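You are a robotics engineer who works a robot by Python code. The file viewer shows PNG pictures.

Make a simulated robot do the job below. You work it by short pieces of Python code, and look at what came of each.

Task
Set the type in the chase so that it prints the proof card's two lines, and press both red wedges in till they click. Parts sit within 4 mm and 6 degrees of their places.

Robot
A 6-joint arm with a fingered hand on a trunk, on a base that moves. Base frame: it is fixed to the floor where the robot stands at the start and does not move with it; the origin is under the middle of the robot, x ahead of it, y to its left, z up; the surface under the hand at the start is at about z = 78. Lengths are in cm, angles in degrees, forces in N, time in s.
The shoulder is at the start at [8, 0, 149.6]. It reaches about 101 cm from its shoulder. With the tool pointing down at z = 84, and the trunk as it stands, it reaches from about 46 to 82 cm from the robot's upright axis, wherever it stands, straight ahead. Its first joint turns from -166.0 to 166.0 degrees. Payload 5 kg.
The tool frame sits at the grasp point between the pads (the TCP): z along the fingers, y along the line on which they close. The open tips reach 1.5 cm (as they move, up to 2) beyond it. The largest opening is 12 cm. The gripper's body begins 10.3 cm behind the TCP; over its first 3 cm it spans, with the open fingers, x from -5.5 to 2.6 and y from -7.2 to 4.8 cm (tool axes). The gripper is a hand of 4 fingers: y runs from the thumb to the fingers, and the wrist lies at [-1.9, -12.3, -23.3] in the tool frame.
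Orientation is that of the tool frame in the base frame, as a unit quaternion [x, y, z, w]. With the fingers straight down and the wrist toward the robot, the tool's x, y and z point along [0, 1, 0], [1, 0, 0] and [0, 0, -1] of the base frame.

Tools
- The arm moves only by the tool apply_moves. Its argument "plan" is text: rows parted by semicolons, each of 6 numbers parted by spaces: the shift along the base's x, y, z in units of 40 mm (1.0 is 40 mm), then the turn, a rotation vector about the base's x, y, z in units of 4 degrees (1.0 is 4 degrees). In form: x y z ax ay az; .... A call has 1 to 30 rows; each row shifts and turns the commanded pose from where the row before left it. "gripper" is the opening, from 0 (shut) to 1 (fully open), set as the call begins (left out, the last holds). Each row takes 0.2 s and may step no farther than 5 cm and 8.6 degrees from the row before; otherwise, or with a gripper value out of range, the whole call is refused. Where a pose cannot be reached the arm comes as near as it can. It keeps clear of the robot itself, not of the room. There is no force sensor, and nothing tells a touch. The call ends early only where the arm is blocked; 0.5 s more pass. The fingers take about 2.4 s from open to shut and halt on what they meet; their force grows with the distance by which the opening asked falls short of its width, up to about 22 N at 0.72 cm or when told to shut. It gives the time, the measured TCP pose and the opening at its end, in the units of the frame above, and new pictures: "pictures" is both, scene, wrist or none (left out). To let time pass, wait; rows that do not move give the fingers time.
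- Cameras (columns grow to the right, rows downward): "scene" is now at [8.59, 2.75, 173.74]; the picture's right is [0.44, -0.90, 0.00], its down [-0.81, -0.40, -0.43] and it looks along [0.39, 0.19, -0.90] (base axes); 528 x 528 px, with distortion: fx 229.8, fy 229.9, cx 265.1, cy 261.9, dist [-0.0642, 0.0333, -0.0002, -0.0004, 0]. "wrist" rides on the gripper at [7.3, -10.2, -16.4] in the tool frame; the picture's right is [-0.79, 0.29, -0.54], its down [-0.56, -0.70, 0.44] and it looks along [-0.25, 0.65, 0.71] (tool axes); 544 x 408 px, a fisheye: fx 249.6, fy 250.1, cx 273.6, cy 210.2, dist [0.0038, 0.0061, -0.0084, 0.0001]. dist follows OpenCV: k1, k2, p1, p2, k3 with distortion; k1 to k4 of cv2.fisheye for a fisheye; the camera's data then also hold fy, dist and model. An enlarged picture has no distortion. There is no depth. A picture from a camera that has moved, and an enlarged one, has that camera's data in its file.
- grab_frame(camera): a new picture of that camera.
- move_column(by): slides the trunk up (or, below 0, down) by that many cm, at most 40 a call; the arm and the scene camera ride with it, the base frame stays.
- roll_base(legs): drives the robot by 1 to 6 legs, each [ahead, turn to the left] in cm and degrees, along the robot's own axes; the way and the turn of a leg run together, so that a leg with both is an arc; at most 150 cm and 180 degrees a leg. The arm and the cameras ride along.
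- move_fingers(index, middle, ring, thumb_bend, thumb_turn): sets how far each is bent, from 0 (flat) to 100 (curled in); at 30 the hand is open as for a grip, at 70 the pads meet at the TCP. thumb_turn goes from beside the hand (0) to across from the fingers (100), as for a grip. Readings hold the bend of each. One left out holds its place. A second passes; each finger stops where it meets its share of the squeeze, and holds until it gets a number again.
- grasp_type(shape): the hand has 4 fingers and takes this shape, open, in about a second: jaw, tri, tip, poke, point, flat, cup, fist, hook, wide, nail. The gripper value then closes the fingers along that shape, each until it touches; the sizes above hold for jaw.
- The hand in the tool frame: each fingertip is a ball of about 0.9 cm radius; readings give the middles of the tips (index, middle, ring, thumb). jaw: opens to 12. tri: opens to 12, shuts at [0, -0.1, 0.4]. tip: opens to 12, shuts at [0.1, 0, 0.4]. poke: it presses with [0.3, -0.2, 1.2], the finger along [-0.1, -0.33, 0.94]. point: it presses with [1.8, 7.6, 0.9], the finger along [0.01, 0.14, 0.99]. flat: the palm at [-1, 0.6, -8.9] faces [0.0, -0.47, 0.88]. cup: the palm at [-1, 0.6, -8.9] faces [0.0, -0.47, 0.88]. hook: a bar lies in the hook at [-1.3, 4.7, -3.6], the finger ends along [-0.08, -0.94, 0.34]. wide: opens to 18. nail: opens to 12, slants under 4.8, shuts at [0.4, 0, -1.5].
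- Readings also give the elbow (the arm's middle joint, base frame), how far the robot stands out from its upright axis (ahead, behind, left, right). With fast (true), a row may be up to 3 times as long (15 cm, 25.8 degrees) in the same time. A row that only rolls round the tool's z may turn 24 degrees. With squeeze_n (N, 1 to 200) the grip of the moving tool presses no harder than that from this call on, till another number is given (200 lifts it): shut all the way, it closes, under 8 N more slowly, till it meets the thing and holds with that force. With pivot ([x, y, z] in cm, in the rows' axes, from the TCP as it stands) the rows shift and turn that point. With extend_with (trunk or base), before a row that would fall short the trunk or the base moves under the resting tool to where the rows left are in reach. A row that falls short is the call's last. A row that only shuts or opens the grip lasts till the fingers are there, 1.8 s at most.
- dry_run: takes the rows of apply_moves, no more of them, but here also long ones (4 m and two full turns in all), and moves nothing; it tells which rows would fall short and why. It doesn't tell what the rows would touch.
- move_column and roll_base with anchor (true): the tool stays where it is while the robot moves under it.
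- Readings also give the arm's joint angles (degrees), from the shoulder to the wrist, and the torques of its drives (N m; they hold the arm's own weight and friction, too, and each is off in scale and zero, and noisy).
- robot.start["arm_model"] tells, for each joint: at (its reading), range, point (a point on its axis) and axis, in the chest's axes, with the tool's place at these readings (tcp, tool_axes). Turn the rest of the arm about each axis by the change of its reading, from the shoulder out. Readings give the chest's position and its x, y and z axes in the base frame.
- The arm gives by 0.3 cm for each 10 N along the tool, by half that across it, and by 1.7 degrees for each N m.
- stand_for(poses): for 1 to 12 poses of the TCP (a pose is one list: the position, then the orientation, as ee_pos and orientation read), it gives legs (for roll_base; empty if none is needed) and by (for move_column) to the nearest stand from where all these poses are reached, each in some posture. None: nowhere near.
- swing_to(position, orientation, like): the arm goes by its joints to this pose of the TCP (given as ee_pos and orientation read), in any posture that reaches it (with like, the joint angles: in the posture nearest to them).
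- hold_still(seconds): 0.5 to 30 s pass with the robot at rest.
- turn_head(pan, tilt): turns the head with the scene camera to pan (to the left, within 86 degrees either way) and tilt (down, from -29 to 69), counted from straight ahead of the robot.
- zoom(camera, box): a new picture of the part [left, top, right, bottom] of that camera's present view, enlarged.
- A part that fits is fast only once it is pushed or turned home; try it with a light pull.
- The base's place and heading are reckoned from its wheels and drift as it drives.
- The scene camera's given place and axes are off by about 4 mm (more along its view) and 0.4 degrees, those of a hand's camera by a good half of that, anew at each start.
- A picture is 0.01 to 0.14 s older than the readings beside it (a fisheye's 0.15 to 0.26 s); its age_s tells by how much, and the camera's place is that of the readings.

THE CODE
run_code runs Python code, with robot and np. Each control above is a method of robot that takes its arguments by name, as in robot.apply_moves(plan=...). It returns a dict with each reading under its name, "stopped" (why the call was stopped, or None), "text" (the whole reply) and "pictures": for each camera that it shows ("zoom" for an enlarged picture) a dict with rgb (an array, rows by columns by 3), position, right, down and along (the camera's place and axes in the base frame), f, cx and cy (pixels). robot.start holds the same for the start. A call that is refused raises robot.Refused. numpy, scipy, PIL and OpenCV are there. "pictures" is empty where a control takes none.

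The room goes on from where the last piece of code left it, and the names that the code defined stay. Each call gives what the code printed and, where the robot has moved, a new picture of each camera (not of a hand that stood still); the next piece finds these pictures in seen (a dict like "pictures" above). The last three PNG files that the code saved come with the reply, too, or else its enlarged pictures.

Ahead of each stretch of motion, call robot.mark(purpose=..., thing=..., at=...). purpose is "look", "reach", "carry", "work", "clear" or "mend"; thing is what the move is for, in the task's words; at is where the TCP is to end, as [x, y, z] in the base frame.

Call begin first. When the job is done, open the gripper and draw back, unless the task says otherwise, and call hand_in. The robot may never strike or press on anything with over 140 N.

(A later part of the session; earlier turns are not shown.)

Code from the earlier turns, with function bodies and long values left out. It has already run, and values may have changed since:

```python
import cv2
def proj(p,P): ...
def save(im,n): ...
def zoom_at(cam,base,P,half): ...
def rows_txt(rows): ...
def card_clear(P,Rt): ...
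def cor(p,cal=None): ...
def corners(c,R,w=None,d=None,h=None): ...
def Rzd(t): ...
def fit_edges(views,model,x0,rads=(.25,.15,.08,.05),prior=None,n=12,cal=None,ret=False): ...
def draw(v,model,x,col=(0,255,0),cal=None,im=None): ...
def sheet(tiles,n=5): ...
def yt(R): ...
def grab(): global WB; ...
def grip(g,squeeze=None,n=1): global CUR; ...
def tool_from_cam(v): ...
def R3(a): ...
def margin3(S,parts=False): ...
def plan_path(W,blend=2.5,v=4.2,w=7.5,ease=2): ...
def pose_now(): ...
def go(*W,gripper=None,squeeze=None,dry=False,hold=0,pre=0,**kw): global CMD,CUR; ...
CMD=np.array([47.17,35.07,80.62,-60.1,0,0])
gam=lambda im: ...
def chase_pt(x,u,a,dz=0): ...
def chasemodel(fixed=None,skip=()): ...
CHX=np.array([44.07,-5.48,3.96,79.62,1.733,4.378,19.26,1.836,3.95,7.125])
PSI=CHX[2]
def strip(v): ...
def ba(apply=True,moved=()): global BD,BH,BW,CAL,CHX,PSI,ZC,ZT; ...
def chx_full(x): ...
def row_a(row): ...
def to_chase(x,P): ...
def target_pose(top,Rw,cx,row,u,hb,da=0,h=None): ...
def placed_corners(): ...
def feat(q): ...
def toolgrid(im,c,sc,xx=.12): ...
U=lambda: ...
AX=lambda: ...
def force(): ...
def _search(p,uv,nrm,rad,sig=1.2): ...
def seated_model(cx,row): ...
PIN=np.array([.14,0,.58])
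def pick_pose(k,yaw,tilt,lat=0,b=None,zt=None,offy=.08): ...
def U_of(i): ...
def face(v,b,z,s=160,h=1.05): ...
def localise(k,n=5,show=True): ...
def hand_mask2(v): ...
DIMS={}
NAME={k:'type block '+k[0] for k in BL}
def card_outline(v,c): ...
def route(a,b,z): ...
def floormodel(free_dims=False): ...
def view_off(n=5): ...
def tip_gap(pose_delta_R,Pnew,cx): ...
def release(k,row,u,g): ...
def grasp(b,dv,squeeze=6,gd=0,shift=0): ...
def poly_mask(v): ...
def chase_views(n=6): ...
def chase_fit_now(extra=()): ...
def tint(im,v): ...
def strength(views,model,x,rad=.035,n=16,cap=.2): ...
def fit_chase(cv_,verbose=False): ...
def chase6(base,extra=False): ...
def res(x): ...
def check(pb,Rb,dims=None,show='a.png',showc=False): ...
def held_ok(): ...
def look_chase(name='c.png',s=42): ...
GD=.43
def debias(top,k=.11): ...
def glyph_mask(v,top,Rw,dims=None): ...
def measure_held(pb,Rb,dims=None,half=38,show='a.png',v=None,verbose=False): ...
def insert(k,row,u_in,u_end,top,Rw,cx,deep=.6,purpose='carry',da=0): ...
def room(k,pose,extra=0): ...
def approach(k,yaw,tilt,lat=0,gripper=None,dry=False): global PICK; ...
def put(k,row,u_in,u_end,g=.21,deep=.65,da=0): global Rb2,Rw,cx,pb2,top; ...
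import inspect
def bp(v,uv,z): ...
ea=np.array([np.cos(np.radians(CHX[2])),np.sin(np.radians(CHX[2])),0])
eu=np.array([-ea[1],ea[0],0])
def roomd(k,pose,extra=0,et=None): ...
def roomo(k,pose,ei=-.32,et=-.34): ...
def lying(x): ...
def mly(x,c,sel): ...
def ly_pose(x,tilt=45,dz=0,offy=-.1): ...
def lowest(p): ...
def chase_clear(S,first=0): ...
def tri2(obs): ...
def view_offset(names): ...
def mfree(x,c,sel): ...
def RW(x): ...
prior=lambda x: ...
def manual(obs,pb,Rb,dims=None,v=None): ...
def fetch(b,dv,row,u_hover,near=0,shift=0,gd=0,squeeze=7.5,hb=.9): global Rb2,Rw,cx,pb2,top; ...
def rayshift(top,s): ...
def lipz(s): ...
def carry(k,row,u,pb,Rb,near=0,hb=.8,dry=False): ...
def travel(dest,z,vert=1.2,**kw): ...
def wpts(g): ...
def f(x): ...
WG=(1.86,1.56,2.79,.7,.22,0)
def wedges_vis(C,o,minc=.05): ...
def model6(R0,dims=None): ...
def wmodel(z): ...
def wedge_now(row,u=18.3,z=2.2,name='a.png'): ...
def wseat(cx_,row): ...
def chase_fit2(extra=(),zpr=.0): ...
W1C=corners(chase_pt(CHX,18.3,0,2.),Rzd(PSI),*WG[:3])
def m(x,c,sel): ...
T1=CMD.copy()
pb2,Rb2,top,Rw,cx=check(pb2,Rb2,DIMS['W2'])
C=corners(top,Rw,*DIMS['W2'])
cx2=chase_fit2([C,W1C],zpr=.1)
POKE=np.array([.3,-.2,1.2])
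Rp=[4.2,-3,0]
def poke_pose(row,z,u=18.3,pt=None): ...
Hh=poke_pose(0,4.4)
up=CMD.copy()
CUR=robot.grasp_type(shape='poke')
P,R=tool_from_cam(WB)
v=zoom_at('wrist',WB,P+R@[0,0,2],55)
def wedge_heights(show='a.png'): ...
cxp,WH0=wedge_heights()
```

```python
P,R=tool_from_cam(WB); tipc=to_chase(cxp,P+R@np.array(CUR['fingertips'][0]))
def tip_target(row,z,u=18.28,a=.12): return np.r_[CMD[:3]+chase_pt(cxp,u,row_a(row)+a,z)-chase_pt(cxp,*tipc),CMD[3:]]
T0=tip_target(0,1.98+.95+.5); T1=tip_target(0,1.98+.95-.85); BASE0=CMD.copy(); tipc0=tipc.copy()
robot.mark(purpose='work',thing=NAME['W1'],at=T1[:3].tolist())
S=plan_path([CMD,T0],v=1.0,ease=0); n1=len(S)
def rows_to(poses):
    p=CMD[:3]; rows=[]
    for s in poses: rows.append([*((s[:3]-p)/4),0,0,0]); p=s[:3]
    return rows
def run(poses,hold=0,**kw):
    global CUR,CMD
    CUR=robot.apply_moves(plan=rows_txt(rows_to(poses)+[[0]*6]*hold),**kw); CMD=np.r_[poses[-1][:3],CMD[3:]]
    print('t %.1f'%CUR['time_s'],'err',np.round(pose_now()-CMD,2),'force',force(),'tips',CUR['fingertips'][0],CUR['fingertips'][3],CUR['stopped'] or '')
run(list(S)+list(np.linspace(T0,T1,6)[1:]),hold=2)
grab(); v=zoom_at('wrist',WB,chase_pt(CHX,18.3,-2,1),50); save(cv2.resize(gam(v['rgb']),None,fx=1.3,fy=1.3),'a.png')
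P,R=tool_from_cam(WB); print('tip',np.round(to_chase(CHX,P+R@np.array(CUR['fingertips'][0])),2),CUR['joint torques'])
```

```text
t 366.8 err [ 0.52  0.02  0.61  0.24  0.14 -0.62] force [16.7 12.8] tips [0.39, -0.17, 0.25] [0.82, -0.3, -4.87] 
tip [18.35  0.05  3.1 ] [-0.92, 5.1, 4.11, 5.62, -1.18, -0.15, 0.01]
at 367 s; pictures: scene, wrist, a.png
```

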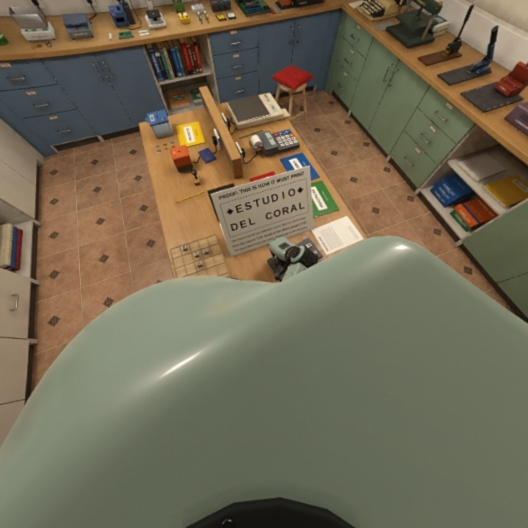

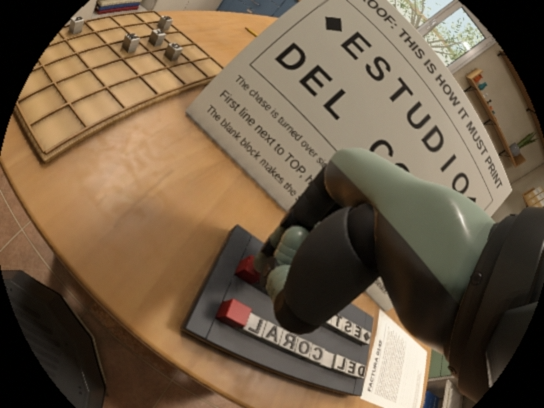

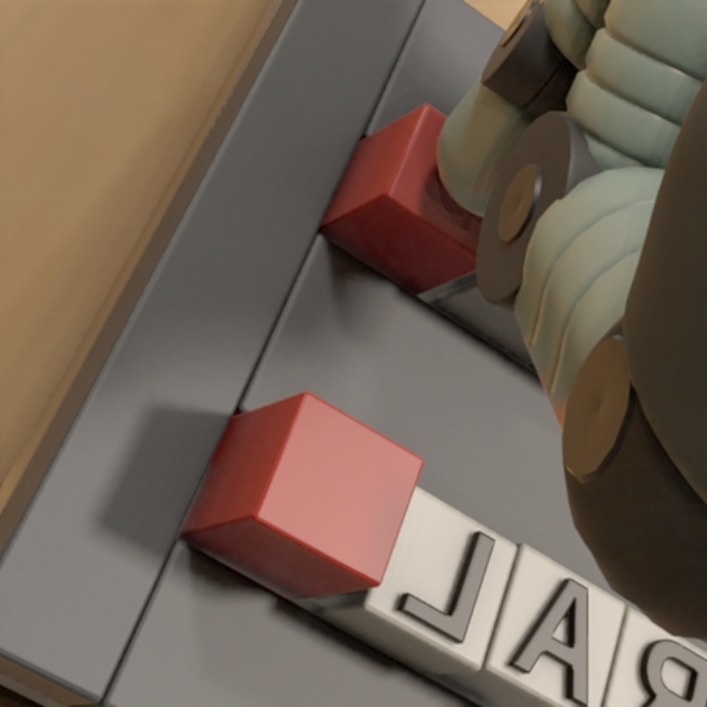

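```python
def red_only(v):
    im=v['rgb'].astype(int); r=((im[...,0]>im[...,1]*1.35+3)&(im[...,0]>im[...,2]*1.35+3)&(im[...,1]<im[...,2]*1.35+6)).astype(np.uint8)
    r=cv2.morphologyEx(r,cv2.MORPH_OPEN,np.ones((5,5),np.uint8)); return cv2.dilate(r,np.ones((25,25),np.uint8))==0
def wedge_heights(show='a.png',hand=None):
    grab(); Cs=[corners(chase_pt(CHX,18.3,row_a(r),2.),Rzd(PSI),*WG[:3]) for r in (0,1)]; cx_=chase_fit2(Cs,zpr=.05); ims=[]; out=[]
    for row in (0,1):
        v=zoom_at('wrist',WB,chase_pt(CHX,18.3,row_a(row),1.2),28); v['_mask']=np.zeros((544,544),bool); m=wseat(cx_,row); best=None
        if hand==row:
            P,R=tool_from_cam(WB); mk=np.zeros((544,544),np.uint8); c=proj(cor(v),P+R@np.array(CUR['fingertips'][0])); cv2.circle(mk,tuple(int(t) for t in c),125,1,-1); mk[:,int(c[0])-30:]=1; v['_mask']=mk>0
        for z0 in (1.6,1.8,2.0,2.2):
            x,q=fit_edges([v],m,np.array([18.3,0,z0,0,0,0]),rads=(.12,.07,.04),prior=lambda x:np.r_[np.full(30,x[1]*.5),x[3:]*.01]); s=strength([v],m,x)
            if best is None or s>best[0]: best=(s,x,q)
        print('row',row,np.round(best[1],2),np.round(best[2],2)); out.append(best[1]); ims.append(gam(draw(v,chasemodel(cx_),cx_,(255,255,0),im=draw(v,m,best[1]))))
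    save(sheet(ims,2),show); P,R=tool_from_cam(WB); print('tip over chase',np.round(to_chase(cx_,P+R@np.array(CUR['fingertips'][0])),2)); return cx_,out
_=wedge_heights(hand=0)
```

```text
[-0.21  0.26 -0.07  1.14] [  0.9 357. ] 349
[-0.16 -0.05 -0.09  0.95] [  0.89 217.  ] 198
[0.05 0.21 0.05 0.86] [  0.89 229.  ] 192
row 0 [18.29 -0.    1.25  2.93  7.73 14.04] [ 0.9 73. ]
row 1 [18.25  0.    1.49  1.27  6.45  3.16] [  0.91 100.  ]
tip over chase [18.08  0.21  1.96]
at 367 s; pictures: b.png, a.png
```

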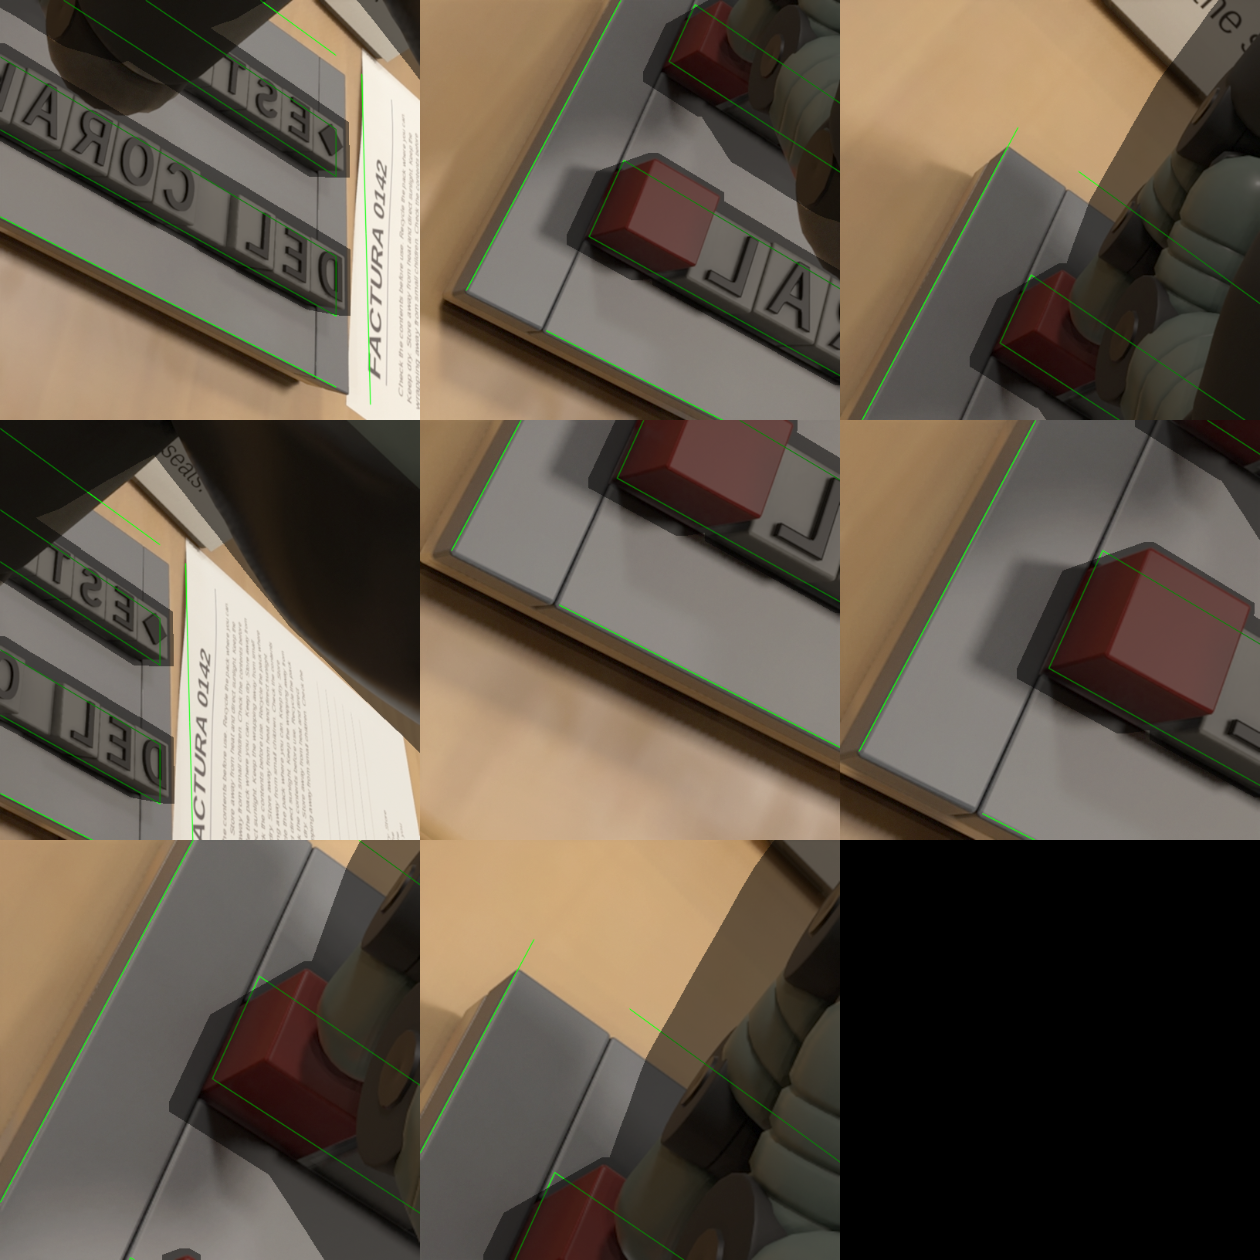

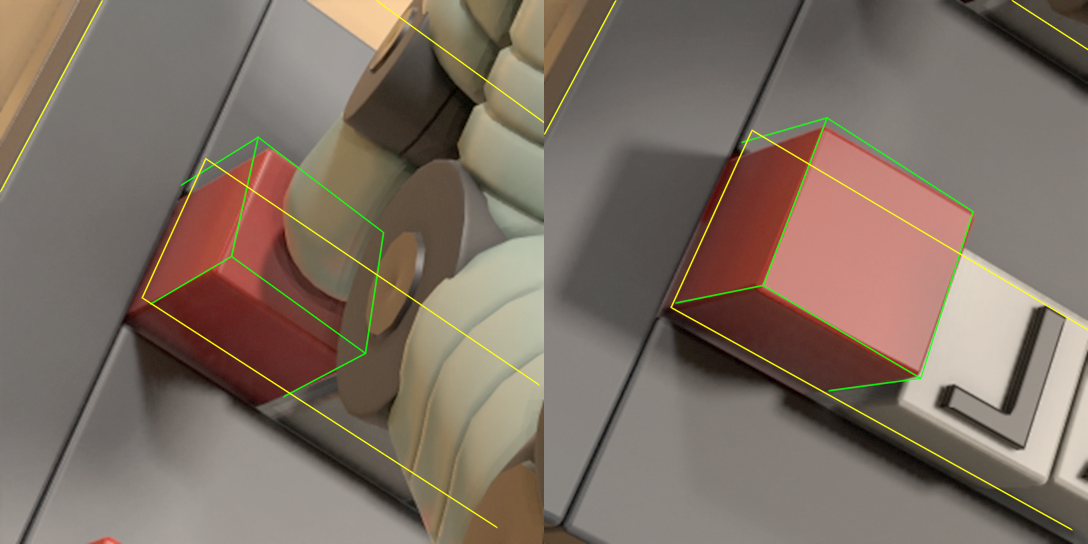

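```python
src=inspect.getsource(chase_fit2).replace("ze=P[2]-CMD[2]+.06","ee_=np.array(CUR['ee_pos']); ze=P[2]-ee_[2]").replace("P[0]-CMD[0]-.4","P[0]-ee_[0]-.08").replace("save(sheet([cv2.resize(tint(gam(draw(v,m,best[1])),v),(420,420)) for v in vs],3),'b.png')","pass")
exec(src)
_=wedge_heights(hand=0)
```

```text
[-0.03  0.02 -0.07  0.13] [  0.98 418.  ] 438
[-0.03  0.02 -0.07  0.13] [  0.98 418.  ] 437
[-0.03  0.02 -0.07  0.13] [  0.98 418.  ] 437
row 0 [18.28 -0.    1.9  -1.47 -2.36 -3.76] [ 0.99 83.  ]
row 1 [18.26  0.01  1.93  0.06  2.68  1.62] [  0.91 117.  ]
tip over chase [18.33  0.05  2.96]
at 367 s; pictures: a.png
```

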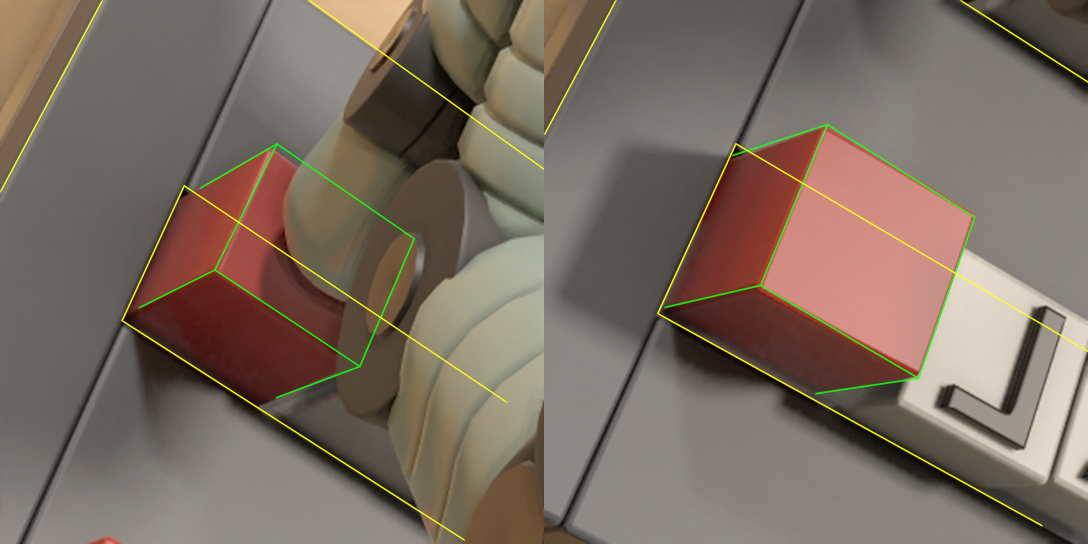

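```python
def wz(row=0):
    grab(); return zoom_at('wrist',WB,chase_pt(CHX,18.3,row_a(row),1.2),28)
Z1=wz(); T2=CMD.copy(); T2[2]-=.6
robot.mark(purpose='work',thing=NAME['W1'],at=T2[:3].tolist())
run(list(np.linspace(CMD,T2,4)[1:]),hold=2)
_=wedge_heights(hand=0); Z2=wz(); save(sheet([gam(Z1['rgb']),gam(Z2['rgb'])],2),'b.png')
```

```text
t 368.1 err [ 0.57 -0.02  1.17  0.24  0.13 -0.78] force [23.8 21.9] tips [0.4, -0.14, 0.29] [0.81, -0.48, -4.92] 
[-0.21  0.   -0.01 -0.03] [  0.94 574.  ] 588
[-0.21  0.   -0.01 -0.03] [  0.94 574.  ] 588
[-0.21  0.   -0.01 -0.03] [  0.94 574.  ] 588
row 0 [18.28 -0.    1.93 -1.41 -2.1  -3.34] [ 0.98 87.  ]
row 1 [18.25  0.01  1.96  0.04  2.83  1.47] [  0.94 117.  ]
tip over chase [18.31  0.26  2.93]
at 368 s; pictures: scene, wrist, a.png, b.png
```

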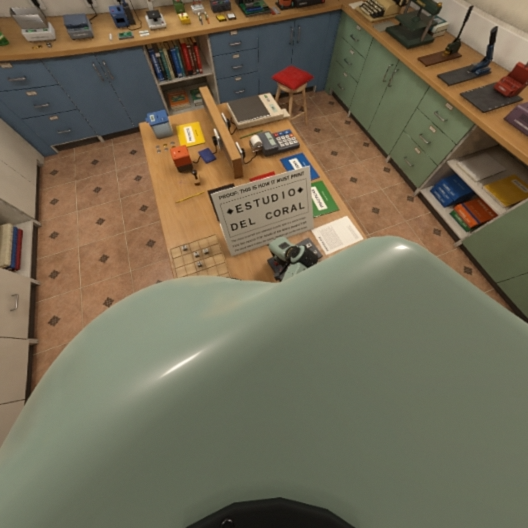

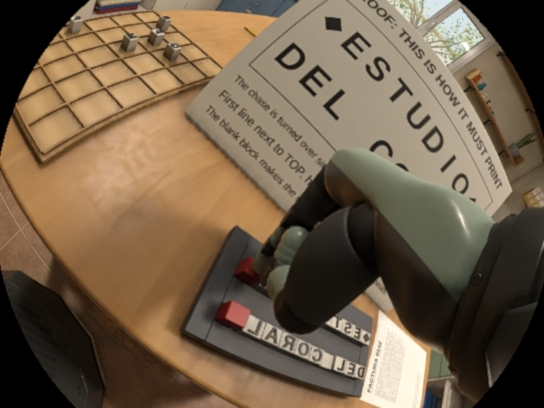

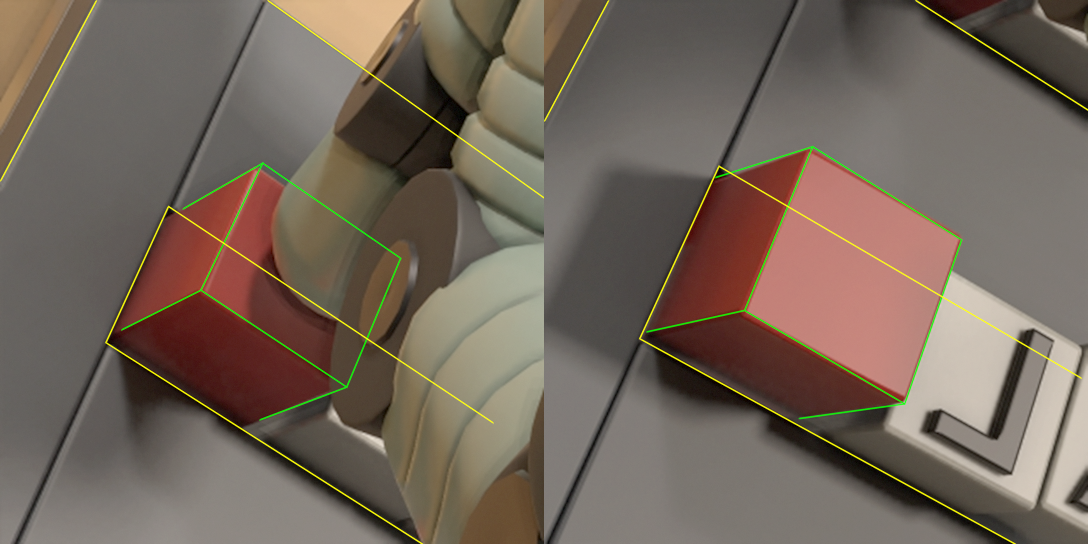

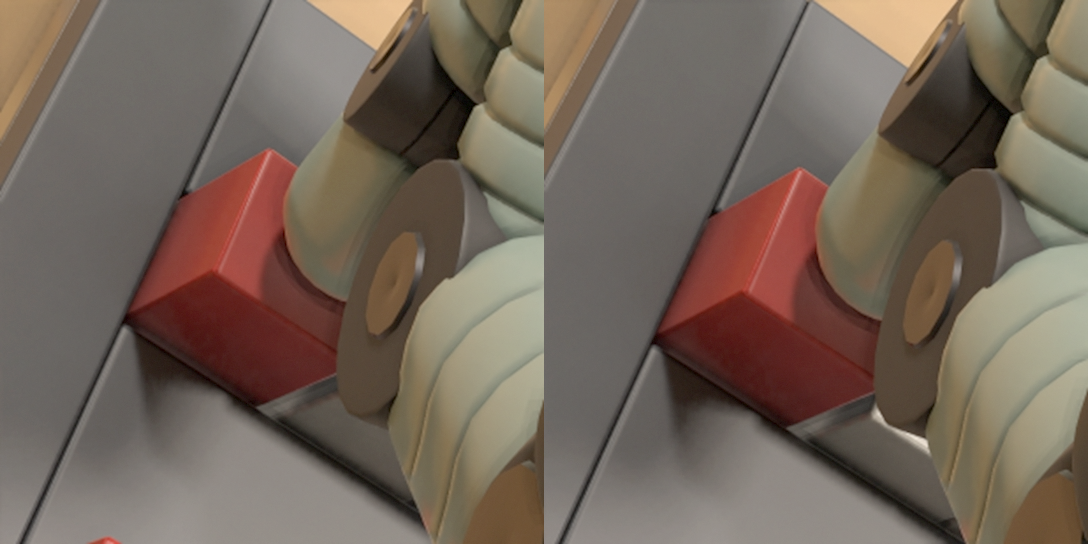

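```python
Hh2=BASE0.copy(); Hh2[:3]=tip_target.__globals__['BASE0'][:3]+chase_pt(cxp,18.28,row_a(1)+.12,1.98+.95+1.3)-chase_pt(cxp,*tipc0)
up=CMD.copy(); up[2]=Hh2[2]+.1
robot.mark(purpose='reach',thing=NAME['W2'],at=Hh2[:3].tolist())
go(up,Hh2,blend=[(.5,1.5)],v=1.8,ease=1,hold=2); print(force())
cxq,WH1=wedge_heights()
```

```text
t 369.6 rows 7 margin 29 card 8.8 at [38.35 12.14 84.64  4.54 -2.92 -0.05] err [ 0.28  0.1  -0.06  0.34  0.08 -0.05] w 0.0 tips [0.39, 0.13, 0.38] [0.81, -0.37, -4.85] 
[-0.4 -2.6]
[-0.23  0.04 -0.03  0.25] [  0.9 325. ] 284
[-0.23  0.04 -0.03  0.25] [  0.9 325. ] 284
[-0.14 -0.01 -0.06 -0.01] [  0.93 313.  ] 277
row 0 [18.36 -0.    1.7  -2.04 -2.73  0.71] [ 0.93 83.  ]
row 1 [18.47 -0.    1.88 -1.56 -7.49  2.34] [ 0.91 79.  ]
tip over chase [18.15 -4.08  4.05]
at 370 s; pictures: scene, wrist, a.png
```

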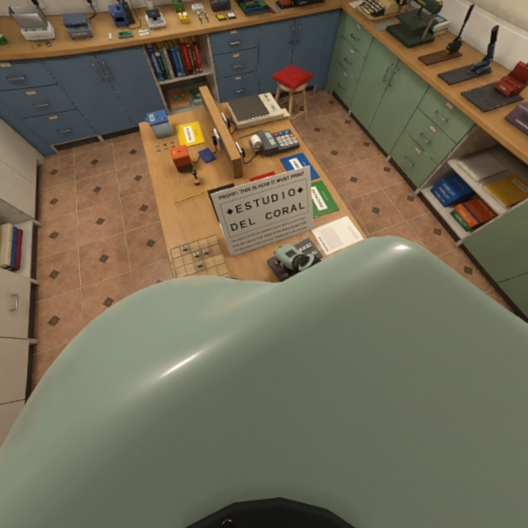

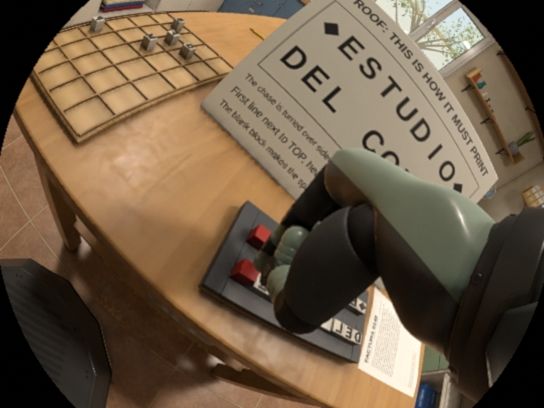

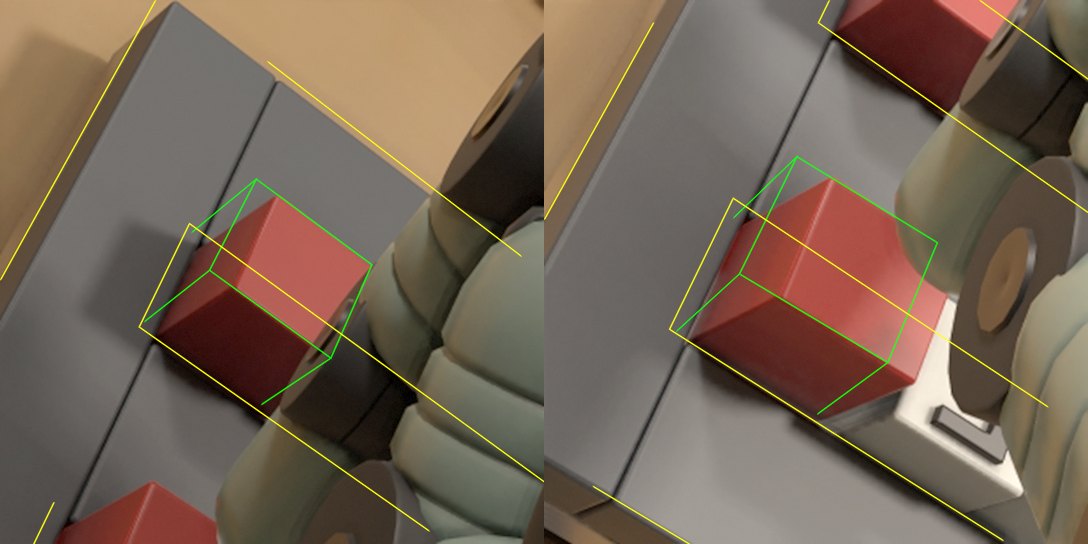

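```python
src2=src.replace("for dz in (ze,ze+.2,ze-.2):","for dz,dy in itertools.product((ze,ze+.15,ze-.15),(-.05,-.25,.15)):").replace("-(dz-ze)*.6,-.05,0,dz]","-(dz-ze)*.6,dy,0,dz]").replace("rads=(.2,.12,.07,.04)","rads=(.14,.1,.06,.04)").replace("; print(np.round(x-CHX[:4],2),np.round(q,2),round(s))","").replace("    return chx_full(best[1])","    print('chase',np.round(best[1]-CHX[:4],2),np.round(best[2],2),round(best[0])); return chx_full(best[1])")
exec(src2)
cxq,WH1=wedge_heights()
```

```text
chase [-0.12 -0.25  0.05  0.03] [  0.95 363.  ] 373
row 0 [18.28  0.    1.83 -1.68  0.06  0.2 ] [ 0.93 99.  ]
row 1 [18.27  0.    1.97 -0.33  1.75  2.37] [  0.9 111. ]
tip over chase [18.45 -4.14  4.27]
at 370 s; pictures: a.png
```

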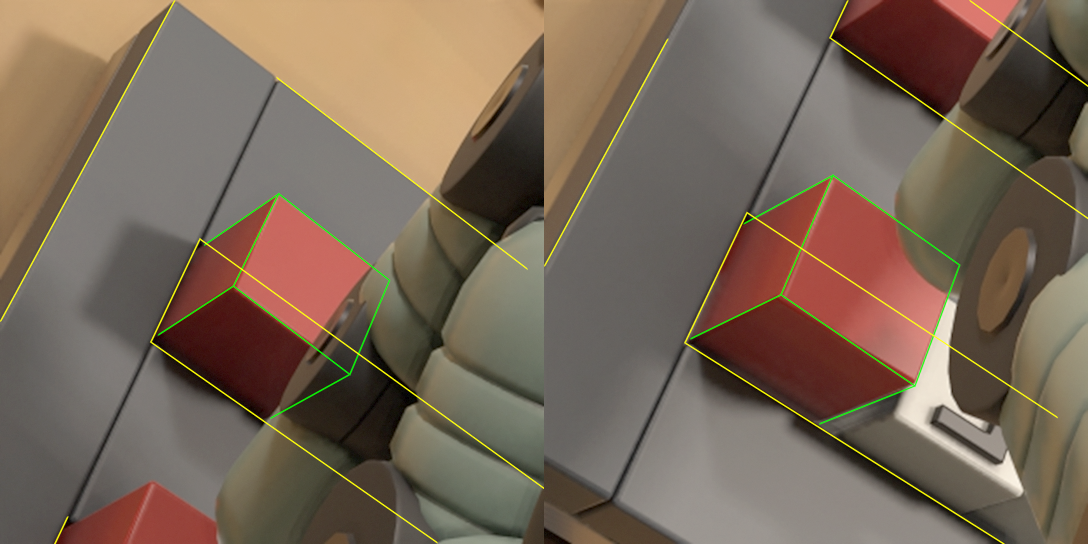

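```python
cxp=cxq; P,R=tool_from_cam(WB); tipc=to_chase(cxp,P+R@np.array(CUR['fingertips'][0]))
T0=tip_target(1,1.97+.95+.4,u=18.3,a=.1); T1=tip_target(1,1.97+.95-1.3,u=18.3,a=.0); BASE1=CMD.copy(); Z1=wz(1)
robot.mark(purpose='work',thing=NAME['W2'],at=T1[:3].tolist())
run(list(np.linspace(CMD,T0,3)[1:])+list(np.linspace(T0,T1,8)[1:]),hold=2)
_=wedge_heights(hand=1); Z2=wz(1); save(sheet([gam(Z1['rgb']),gam(Z2['rgb'])],2),'b.png')
```

```text
t 372.3 err [ 0.65  0.18  1.01  0.4   0.13 -0.78] force [24.4 19.6] tips [0.4, -0.24, 0.24] [0.81, -0.37, -4.85] 
chase [-0.18 -0.1   0.05 -0.01] [  0.93 312.  ] 319
row 0 [18.28 -0.    1.82 -1.59  0.17  0.47] [  0.92 106.  ]
row 1 [18.29  0.    1.9  -0.11 -3.36 -4.27] [ 0.93 92.  ]
tip over chase [18.2  -4.37  2.93]
at 372 s; pictures: scene, wrist, a.png, b.png
```

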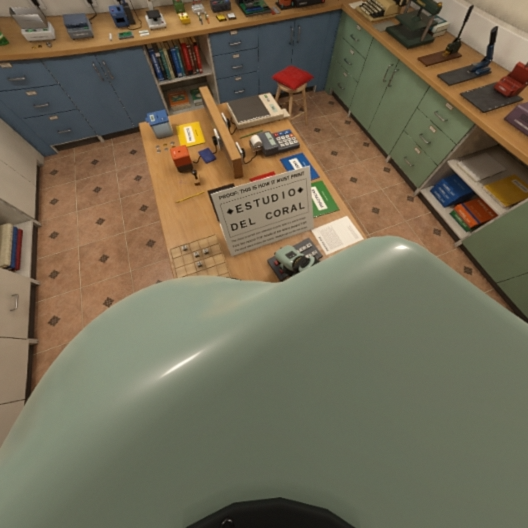

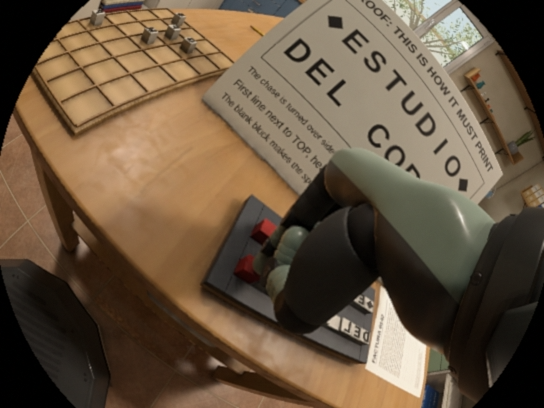

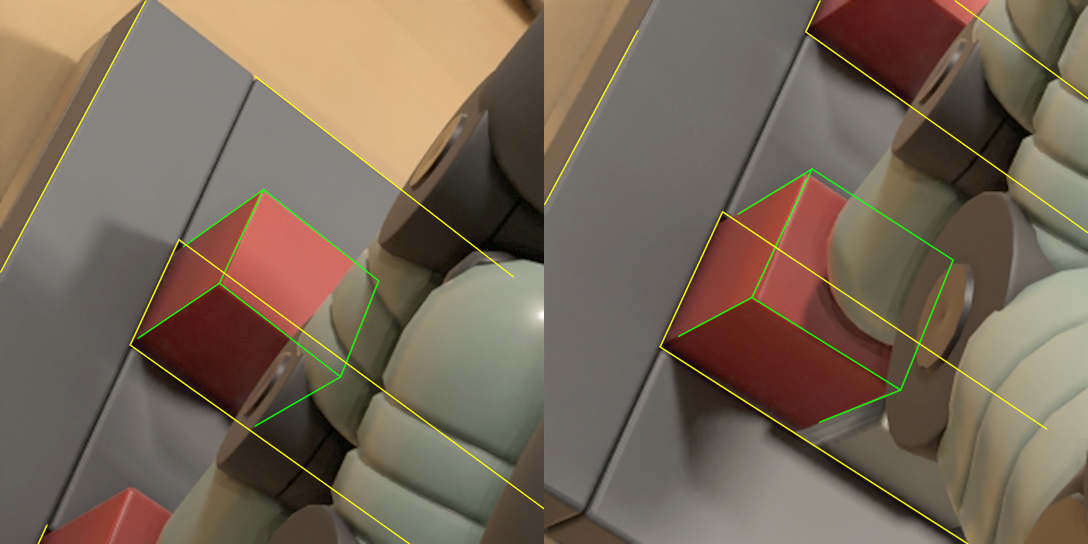

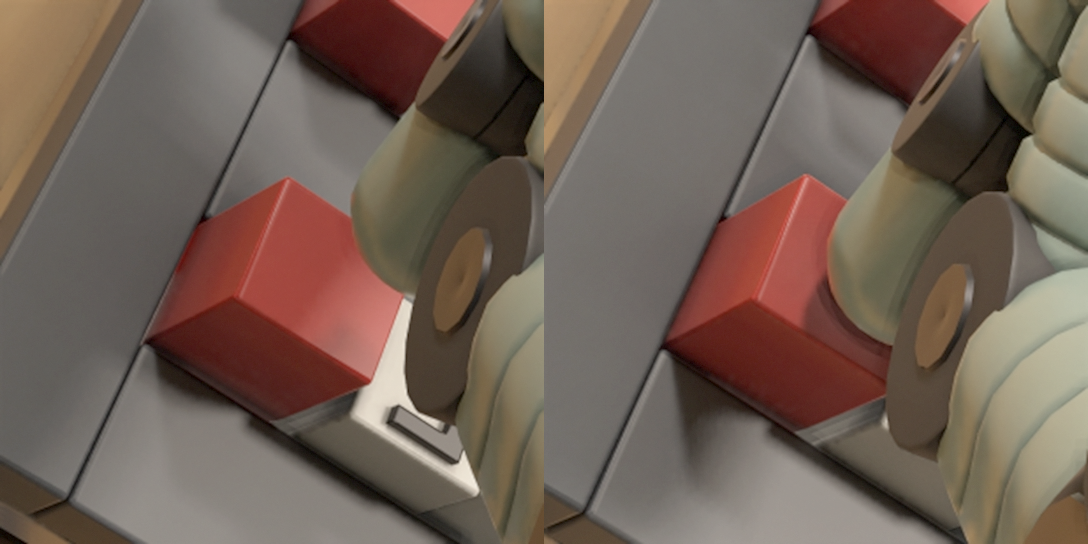

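```python
PICK=dict(k='W2',dyaw=0,tilt=-3,lat=0)
def pinch_pose(row,dz=0,offy=-.03):
    R=R3(Rp)[0]; return np.r_[chase_pt(CHX,18.29,row_a(row),1.82-GD+dz)-R@(PIN+[0,offy,0])-[.37,.1,-.08],Rp]
Hh=pinch_pose(1,2.7); print(np.round(Hh,2),np.round(CMD,2))
robot.mark(purpose='reach',thing=NAME['W2'],at=Hh[:3].tolist())
mid=CMD.copy(); mid[2]+=2.; go(mid,Hh,blend=.5,v=1.6,ease=1,hold=2)
cxq,WH2=wedge_heights('b.png')
CUR=robot.grasp_type(shape='tip'); print(CUR['time_s'],CUR['grip_width'],CUR['fingertips'])
```

```text
[38.04 12.26 84.68  4.2  -3.    0.  ] [37.83 11.88 82.05  4.2  -3.    0.  ]
t 373.3 rows 5 margin 28 card 12.8 at [38.53 12.34 84.62  4.62 -3.    0.04] err [ 0.49  0.08 -0.06  0.42  0.    0.04] w 0.0 tips [0.45, 0.08, 0.46] [0.81, -0.37, -4.85] 
chase [-0.04  0.02  0.04  0.2 ] [  0.97 344.  ] 359
row 0 [18.29  0.    1.85 -1.75  0.09  0.35] [ 0.93 98.  ]
row 1 [18.31  0.    1.86  0.15  1.64  1.62] [  0.96 116.  ]
tip over chase [18.6  -4.26  4.25]
374.2 11.14 [[0.05, 6.3, 0.44], [-1.24, -0.48, -5.66], [-3.28, -0.84, -6.52], [0.14, -6.36, 0.41]]
at 374 s; pictures: scene, wrist, b.png
```

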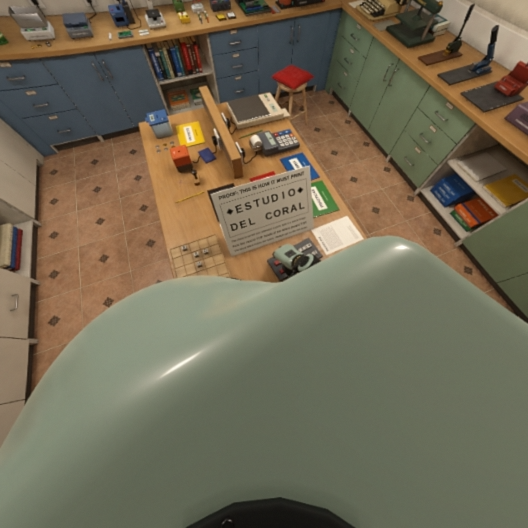

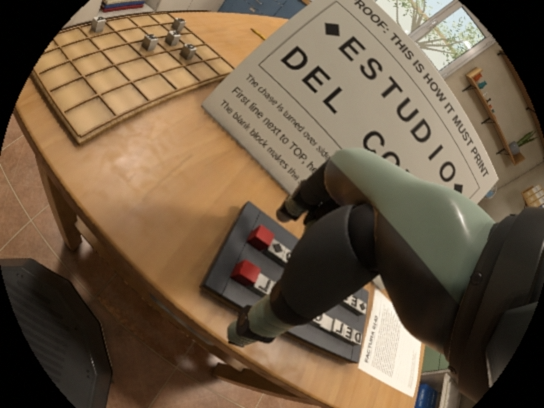

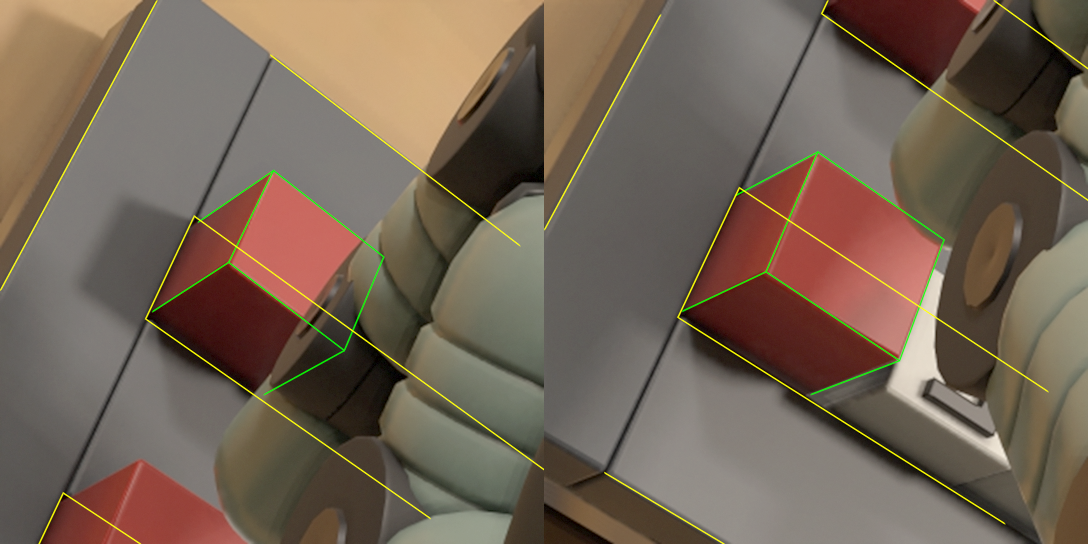

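```python
P,R=tool_from_cam(WB); Pc=to_chase(cxq,P); C0=CMD.copy(); print(np.round(Pc,2))
def pinch_cmd(row,z=1.85,offy=-.05):
    R=R3(CMD[3:])[0]; tgt=chase_pt(cxq,18.29,row_a(row),z)-R@np.array([.2,offy,0.]); return np.r_[C0[:3]+tgt-P,C0[3:]]
G=pinch_cmd(1); print(np.round(G-CMD,2))
robot.mark(purpose='reach',thing=NAME['W2'],at=G[:3].tolist())
grip(.175); print(CUR['fingertips'])
assert CUR['fingertips'][0][1]<2.3 and CUR['fingertips'][3][1]>-2.3
mid=G.copy(); mid[2]=CMD[2]-.5
go(mid,G,v=1.0,ease=0,blend=.2); print(force()); grip(0,5); f0=force(); print(f0)
Z1=wz(1)
robot.mark(purpose='work',thing=NAME['W2'],at=(G[:3]+[0,0,.45]).tolist())
U_=CMD.copy(); U_[2]+=.45; run(list(np.linspace(CMD,U_,4)[1:]),hold=2)
Z2=wz(1); save(sheet([gam(Z1['rgb']),gam(Z2['rgb'])],2),'b.png')
```

```text
[18.17 -4.33  4.73]
[ 0.   -0.08 -2.87  0.    0.    0.  ]
t 377.4 at [38.51 12.35 84.6   4.62 -3.    0.04] w 2.46 tips [0.19, 1.9, 0.43] [0.05, -1.97, 0.27] 
[[0.19, 1.9, 0.43], [-1.11, -0.41, -5.54], [-3.29, -0.81, -6.47], [0.05, -1.97, 0.27]]
t 378.4 rows 3 margin 28 card 12.3 at [38.34 12.26 81.7   4.62 -2.76 -0.05] err [ 0.3   0.08 -0.11  0.42  0.24 -0.05] w 2.08 tips [0.11, 1.96, 0.55] [0.02, -2.06, 0.29] 
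[ 2.8 -2.8]
t 379.7 at [38.37 12.26 81.74  4.46 -2.92 -0.05] w 0.64 tips [0.18, 1.4, 0.63] [0.03, -1.69, 0.41] 
[ 1.6 -3.8]
t 380.9 err [ 0.39  0.05 -0.24  0.34  0.16  0.03] force [-4.8 -8.5] tips [0.18, 1.4, 0.63] [0.03, -1.69, 0.41]
at 381 s; pictures: scene, wrist, b.png
```

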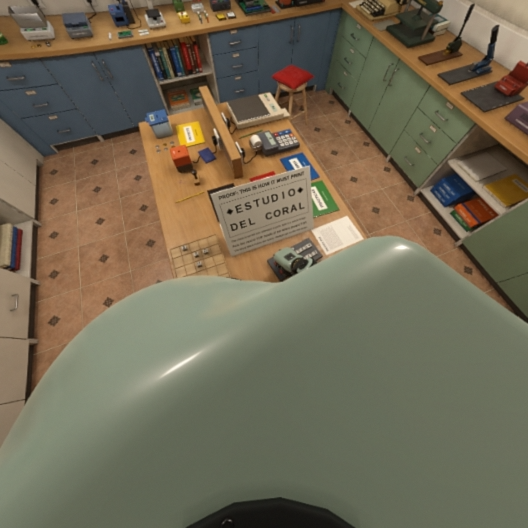

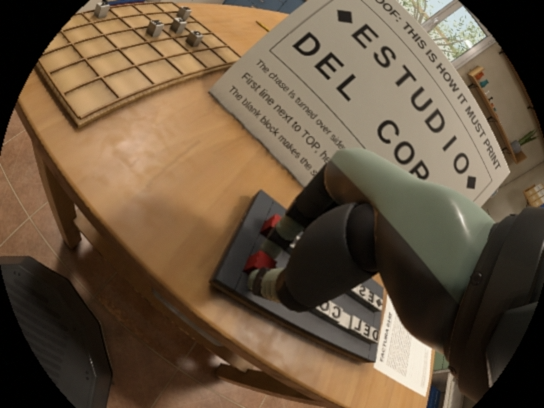

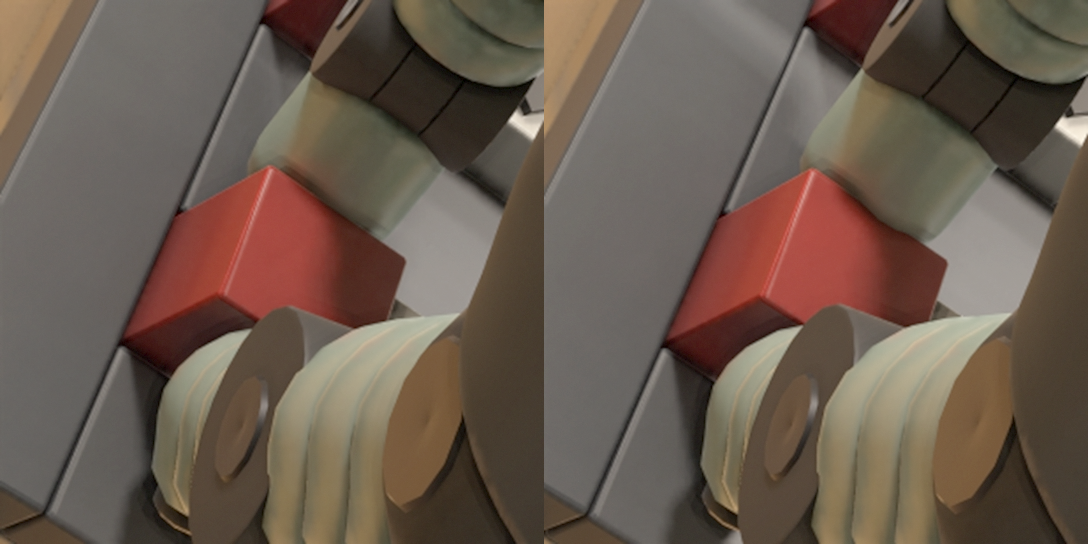

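```python
robot.mark(purpose='clear',thing=NAME['W2'],at=(CMD[:3]+[0,0,2]).tolist()); grip(.175)
G=pinch_cmd(0); G[0]+=.05; up=CMD.copy(); up[2]=84.4; ov=G.copy(); ov[2]=84.4
robot.mark(purpose='reach',thing=NAME['W1'],at=G[:3].tolist())
Hh=G.copy(); Hh[2]+=1.9
S=plan_path([CMD,up,ov,G],blend=[(.6,.8),(.8,.6)],v=1.3,ease=1); print(np.round(S[:,:3],2))
go(up,ov,G,blend=[(.6,.8),(.8,.6)],v=1.3,ease=1); print(force()); assert force()[0]<5
grip(0,5); print(force())
Z1=wz(0)
robot.mark(purpose='work',thing=NAME['W1'],at=(G[:3]+[0,0,.45]).tolist())
U_=CMD.copy(); U_[2]+=.45; run(list(np.linspace(CMD,U_,4)[1:]),hold=2)
Z2=wz(0); save(sheet([gam(Z1['rgb']),gam(Z2['rgb'])],2),'b.png')
```

```text
t 382.6 at [38.37 12.2  82.12  4.62 -2.92 -0.04] w 2.08 tips [0.17, 1.96, 0.52] [0.03, -2.05, 0.35] 
[[38.04 12.18 83.  ]
 [38.16 12.19 84.17]
 [39.29 12.27 84.4 ]
 [40.48 12.36 84.4 ]
 [41.67 12.45 84.4 ]
 [42.47 12.5  83.74]
 [42.47 12.5  82.55]
 [42.47 12.5  81.81]]
t 384.7 rows 8 margin 28 card 8.2 at [42.94 12.64 81.7   4.62 -2.67  0.03] err [ 0.47  0.14 -0.11  0.42  0.33  0.03] w 2.09 tips [0.17, 1.96, 0.52] [-0.01, -2.08, 0.33] 
[ 0.7 -3.7]
t 386.0 at [42.89 12.62 81.72  4.62 -2.92 -0.04] w 1.13 tips [0.16, 1.44, 0.45] [-0.03, -1.7, 0.24] 
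[ 1.4 -3.6]
t 387.1 err [ 0.37  0.1  -0.17  0.42  0.08 -0.04] force [-3.7 -5.4] tips [0.16, 1.44, 0.45] [-0.07, -1.79, 0.46]
at 387 s; pictures: scene, wrist, b.png
```

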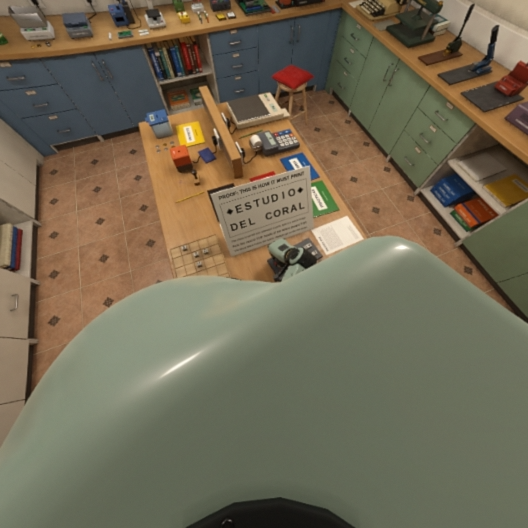

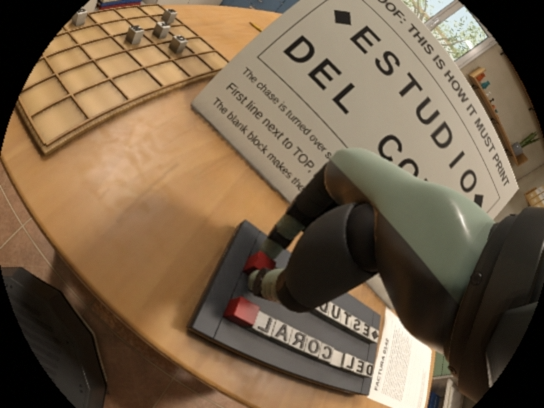

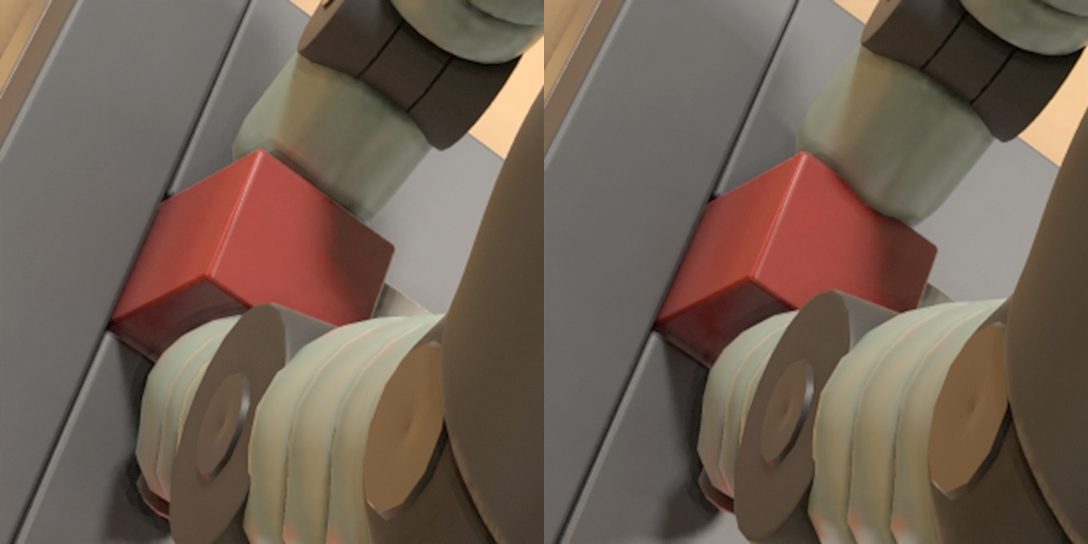

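```python
up=CMD.copy(); up[2]=86.; 
best=None
for x in (44,46,48):
  for y in (28,31,34):
    for yaw in (20,35,50):
        E=np.array([x,y,93,yaw,0,0.]); S=plan_path([up,E]); m=margin3(S).min(); c=card_clear(S[:,:3],R3(S[:,3:])).min(); sc=min(m,12)+min(c,8)*2-.2*len(S)
        if best is None or sc>best[0]: best=(sc,m,c,E)
print(best); E=best[3]; assert best[1]>5 and best[2]>6
robot.mark(purpose='clear',thing=NAME['W1'],at=E[:3].tolist()); grip(.175)
go(up,v=2.5,ease=1); go(E,gripper=.8,squeeze=200,hold=2)
v=look_chase(); save(v['rgb'],'b.png'); grab()
```

```text
(26.8, np.float64(21.494412096686876), np.float64(10.711861264466275), array([44., 28., 93., 20.,  0.,  0.]))
t 388.6 at [42.83 12.62 82.25  4.62 -2.92 -0.04] w 1.76 tips [0.08, 1.98, 0.54] [-0.07, -2.11, 0.47] 
t 389.7 rows 3 margin 31 card 9.0 at [42.77 12.76 85.92  4.62 -2.92 -0.04] err [ 0.3   0.26 -0.08  0.42  0.08 -0.04] w 2.08 tips [0.08, 1.98, 0.54] [-0.04, -2.15, 0.33] 
t 391.4 rows 8 margin 22 card 10.7 at [44.24 28.22 92.87 20.04  0.13 -0.19] err [ 0.24  0.22 -0.13  0.04  0.13 -0.19] w 9.43 tips [-0.03, 5.59, 0.55] [-0.04, -5.88, 0.32]
at 391 s; pictures: scene, wrist, c.png, b.png
```

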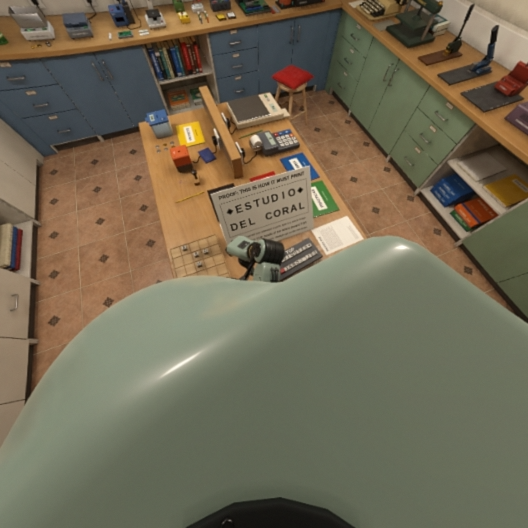

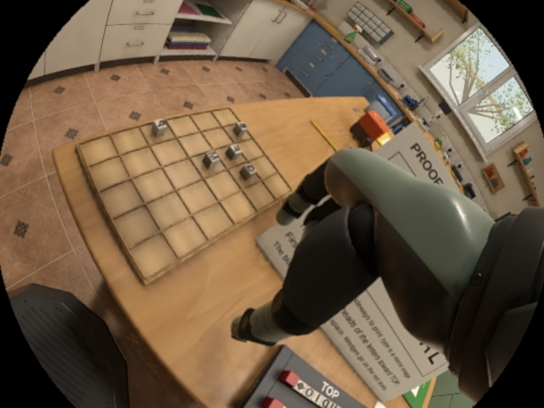

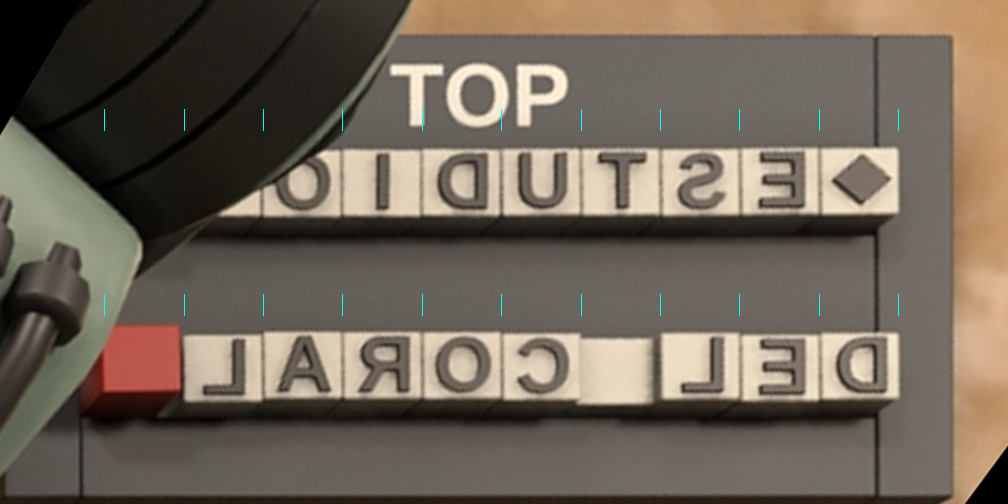

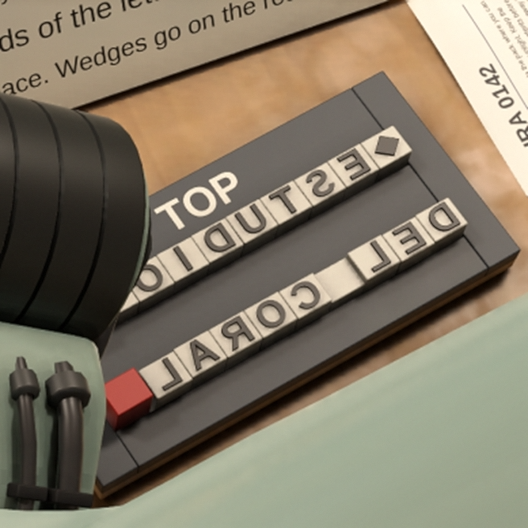

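```python
v=zoom_at('wrist',WB,chase_pt(CHX,16.5,-1.5,1.2),45); save(gam(v['rgb']),'a.png')
v=zoom_at('wrist',WB,[59,45,80],75); save(gam(v['rgb']),'b.png')
Sx=robot.grab_frame(camera='scene')['pictures']['scene']; v=zoom_at('scene',Sx,[58,10,92],62); save(v['rgb'],'c.png')
```

```text
at 391 s; pictures: a.png, b.png, c.png
```

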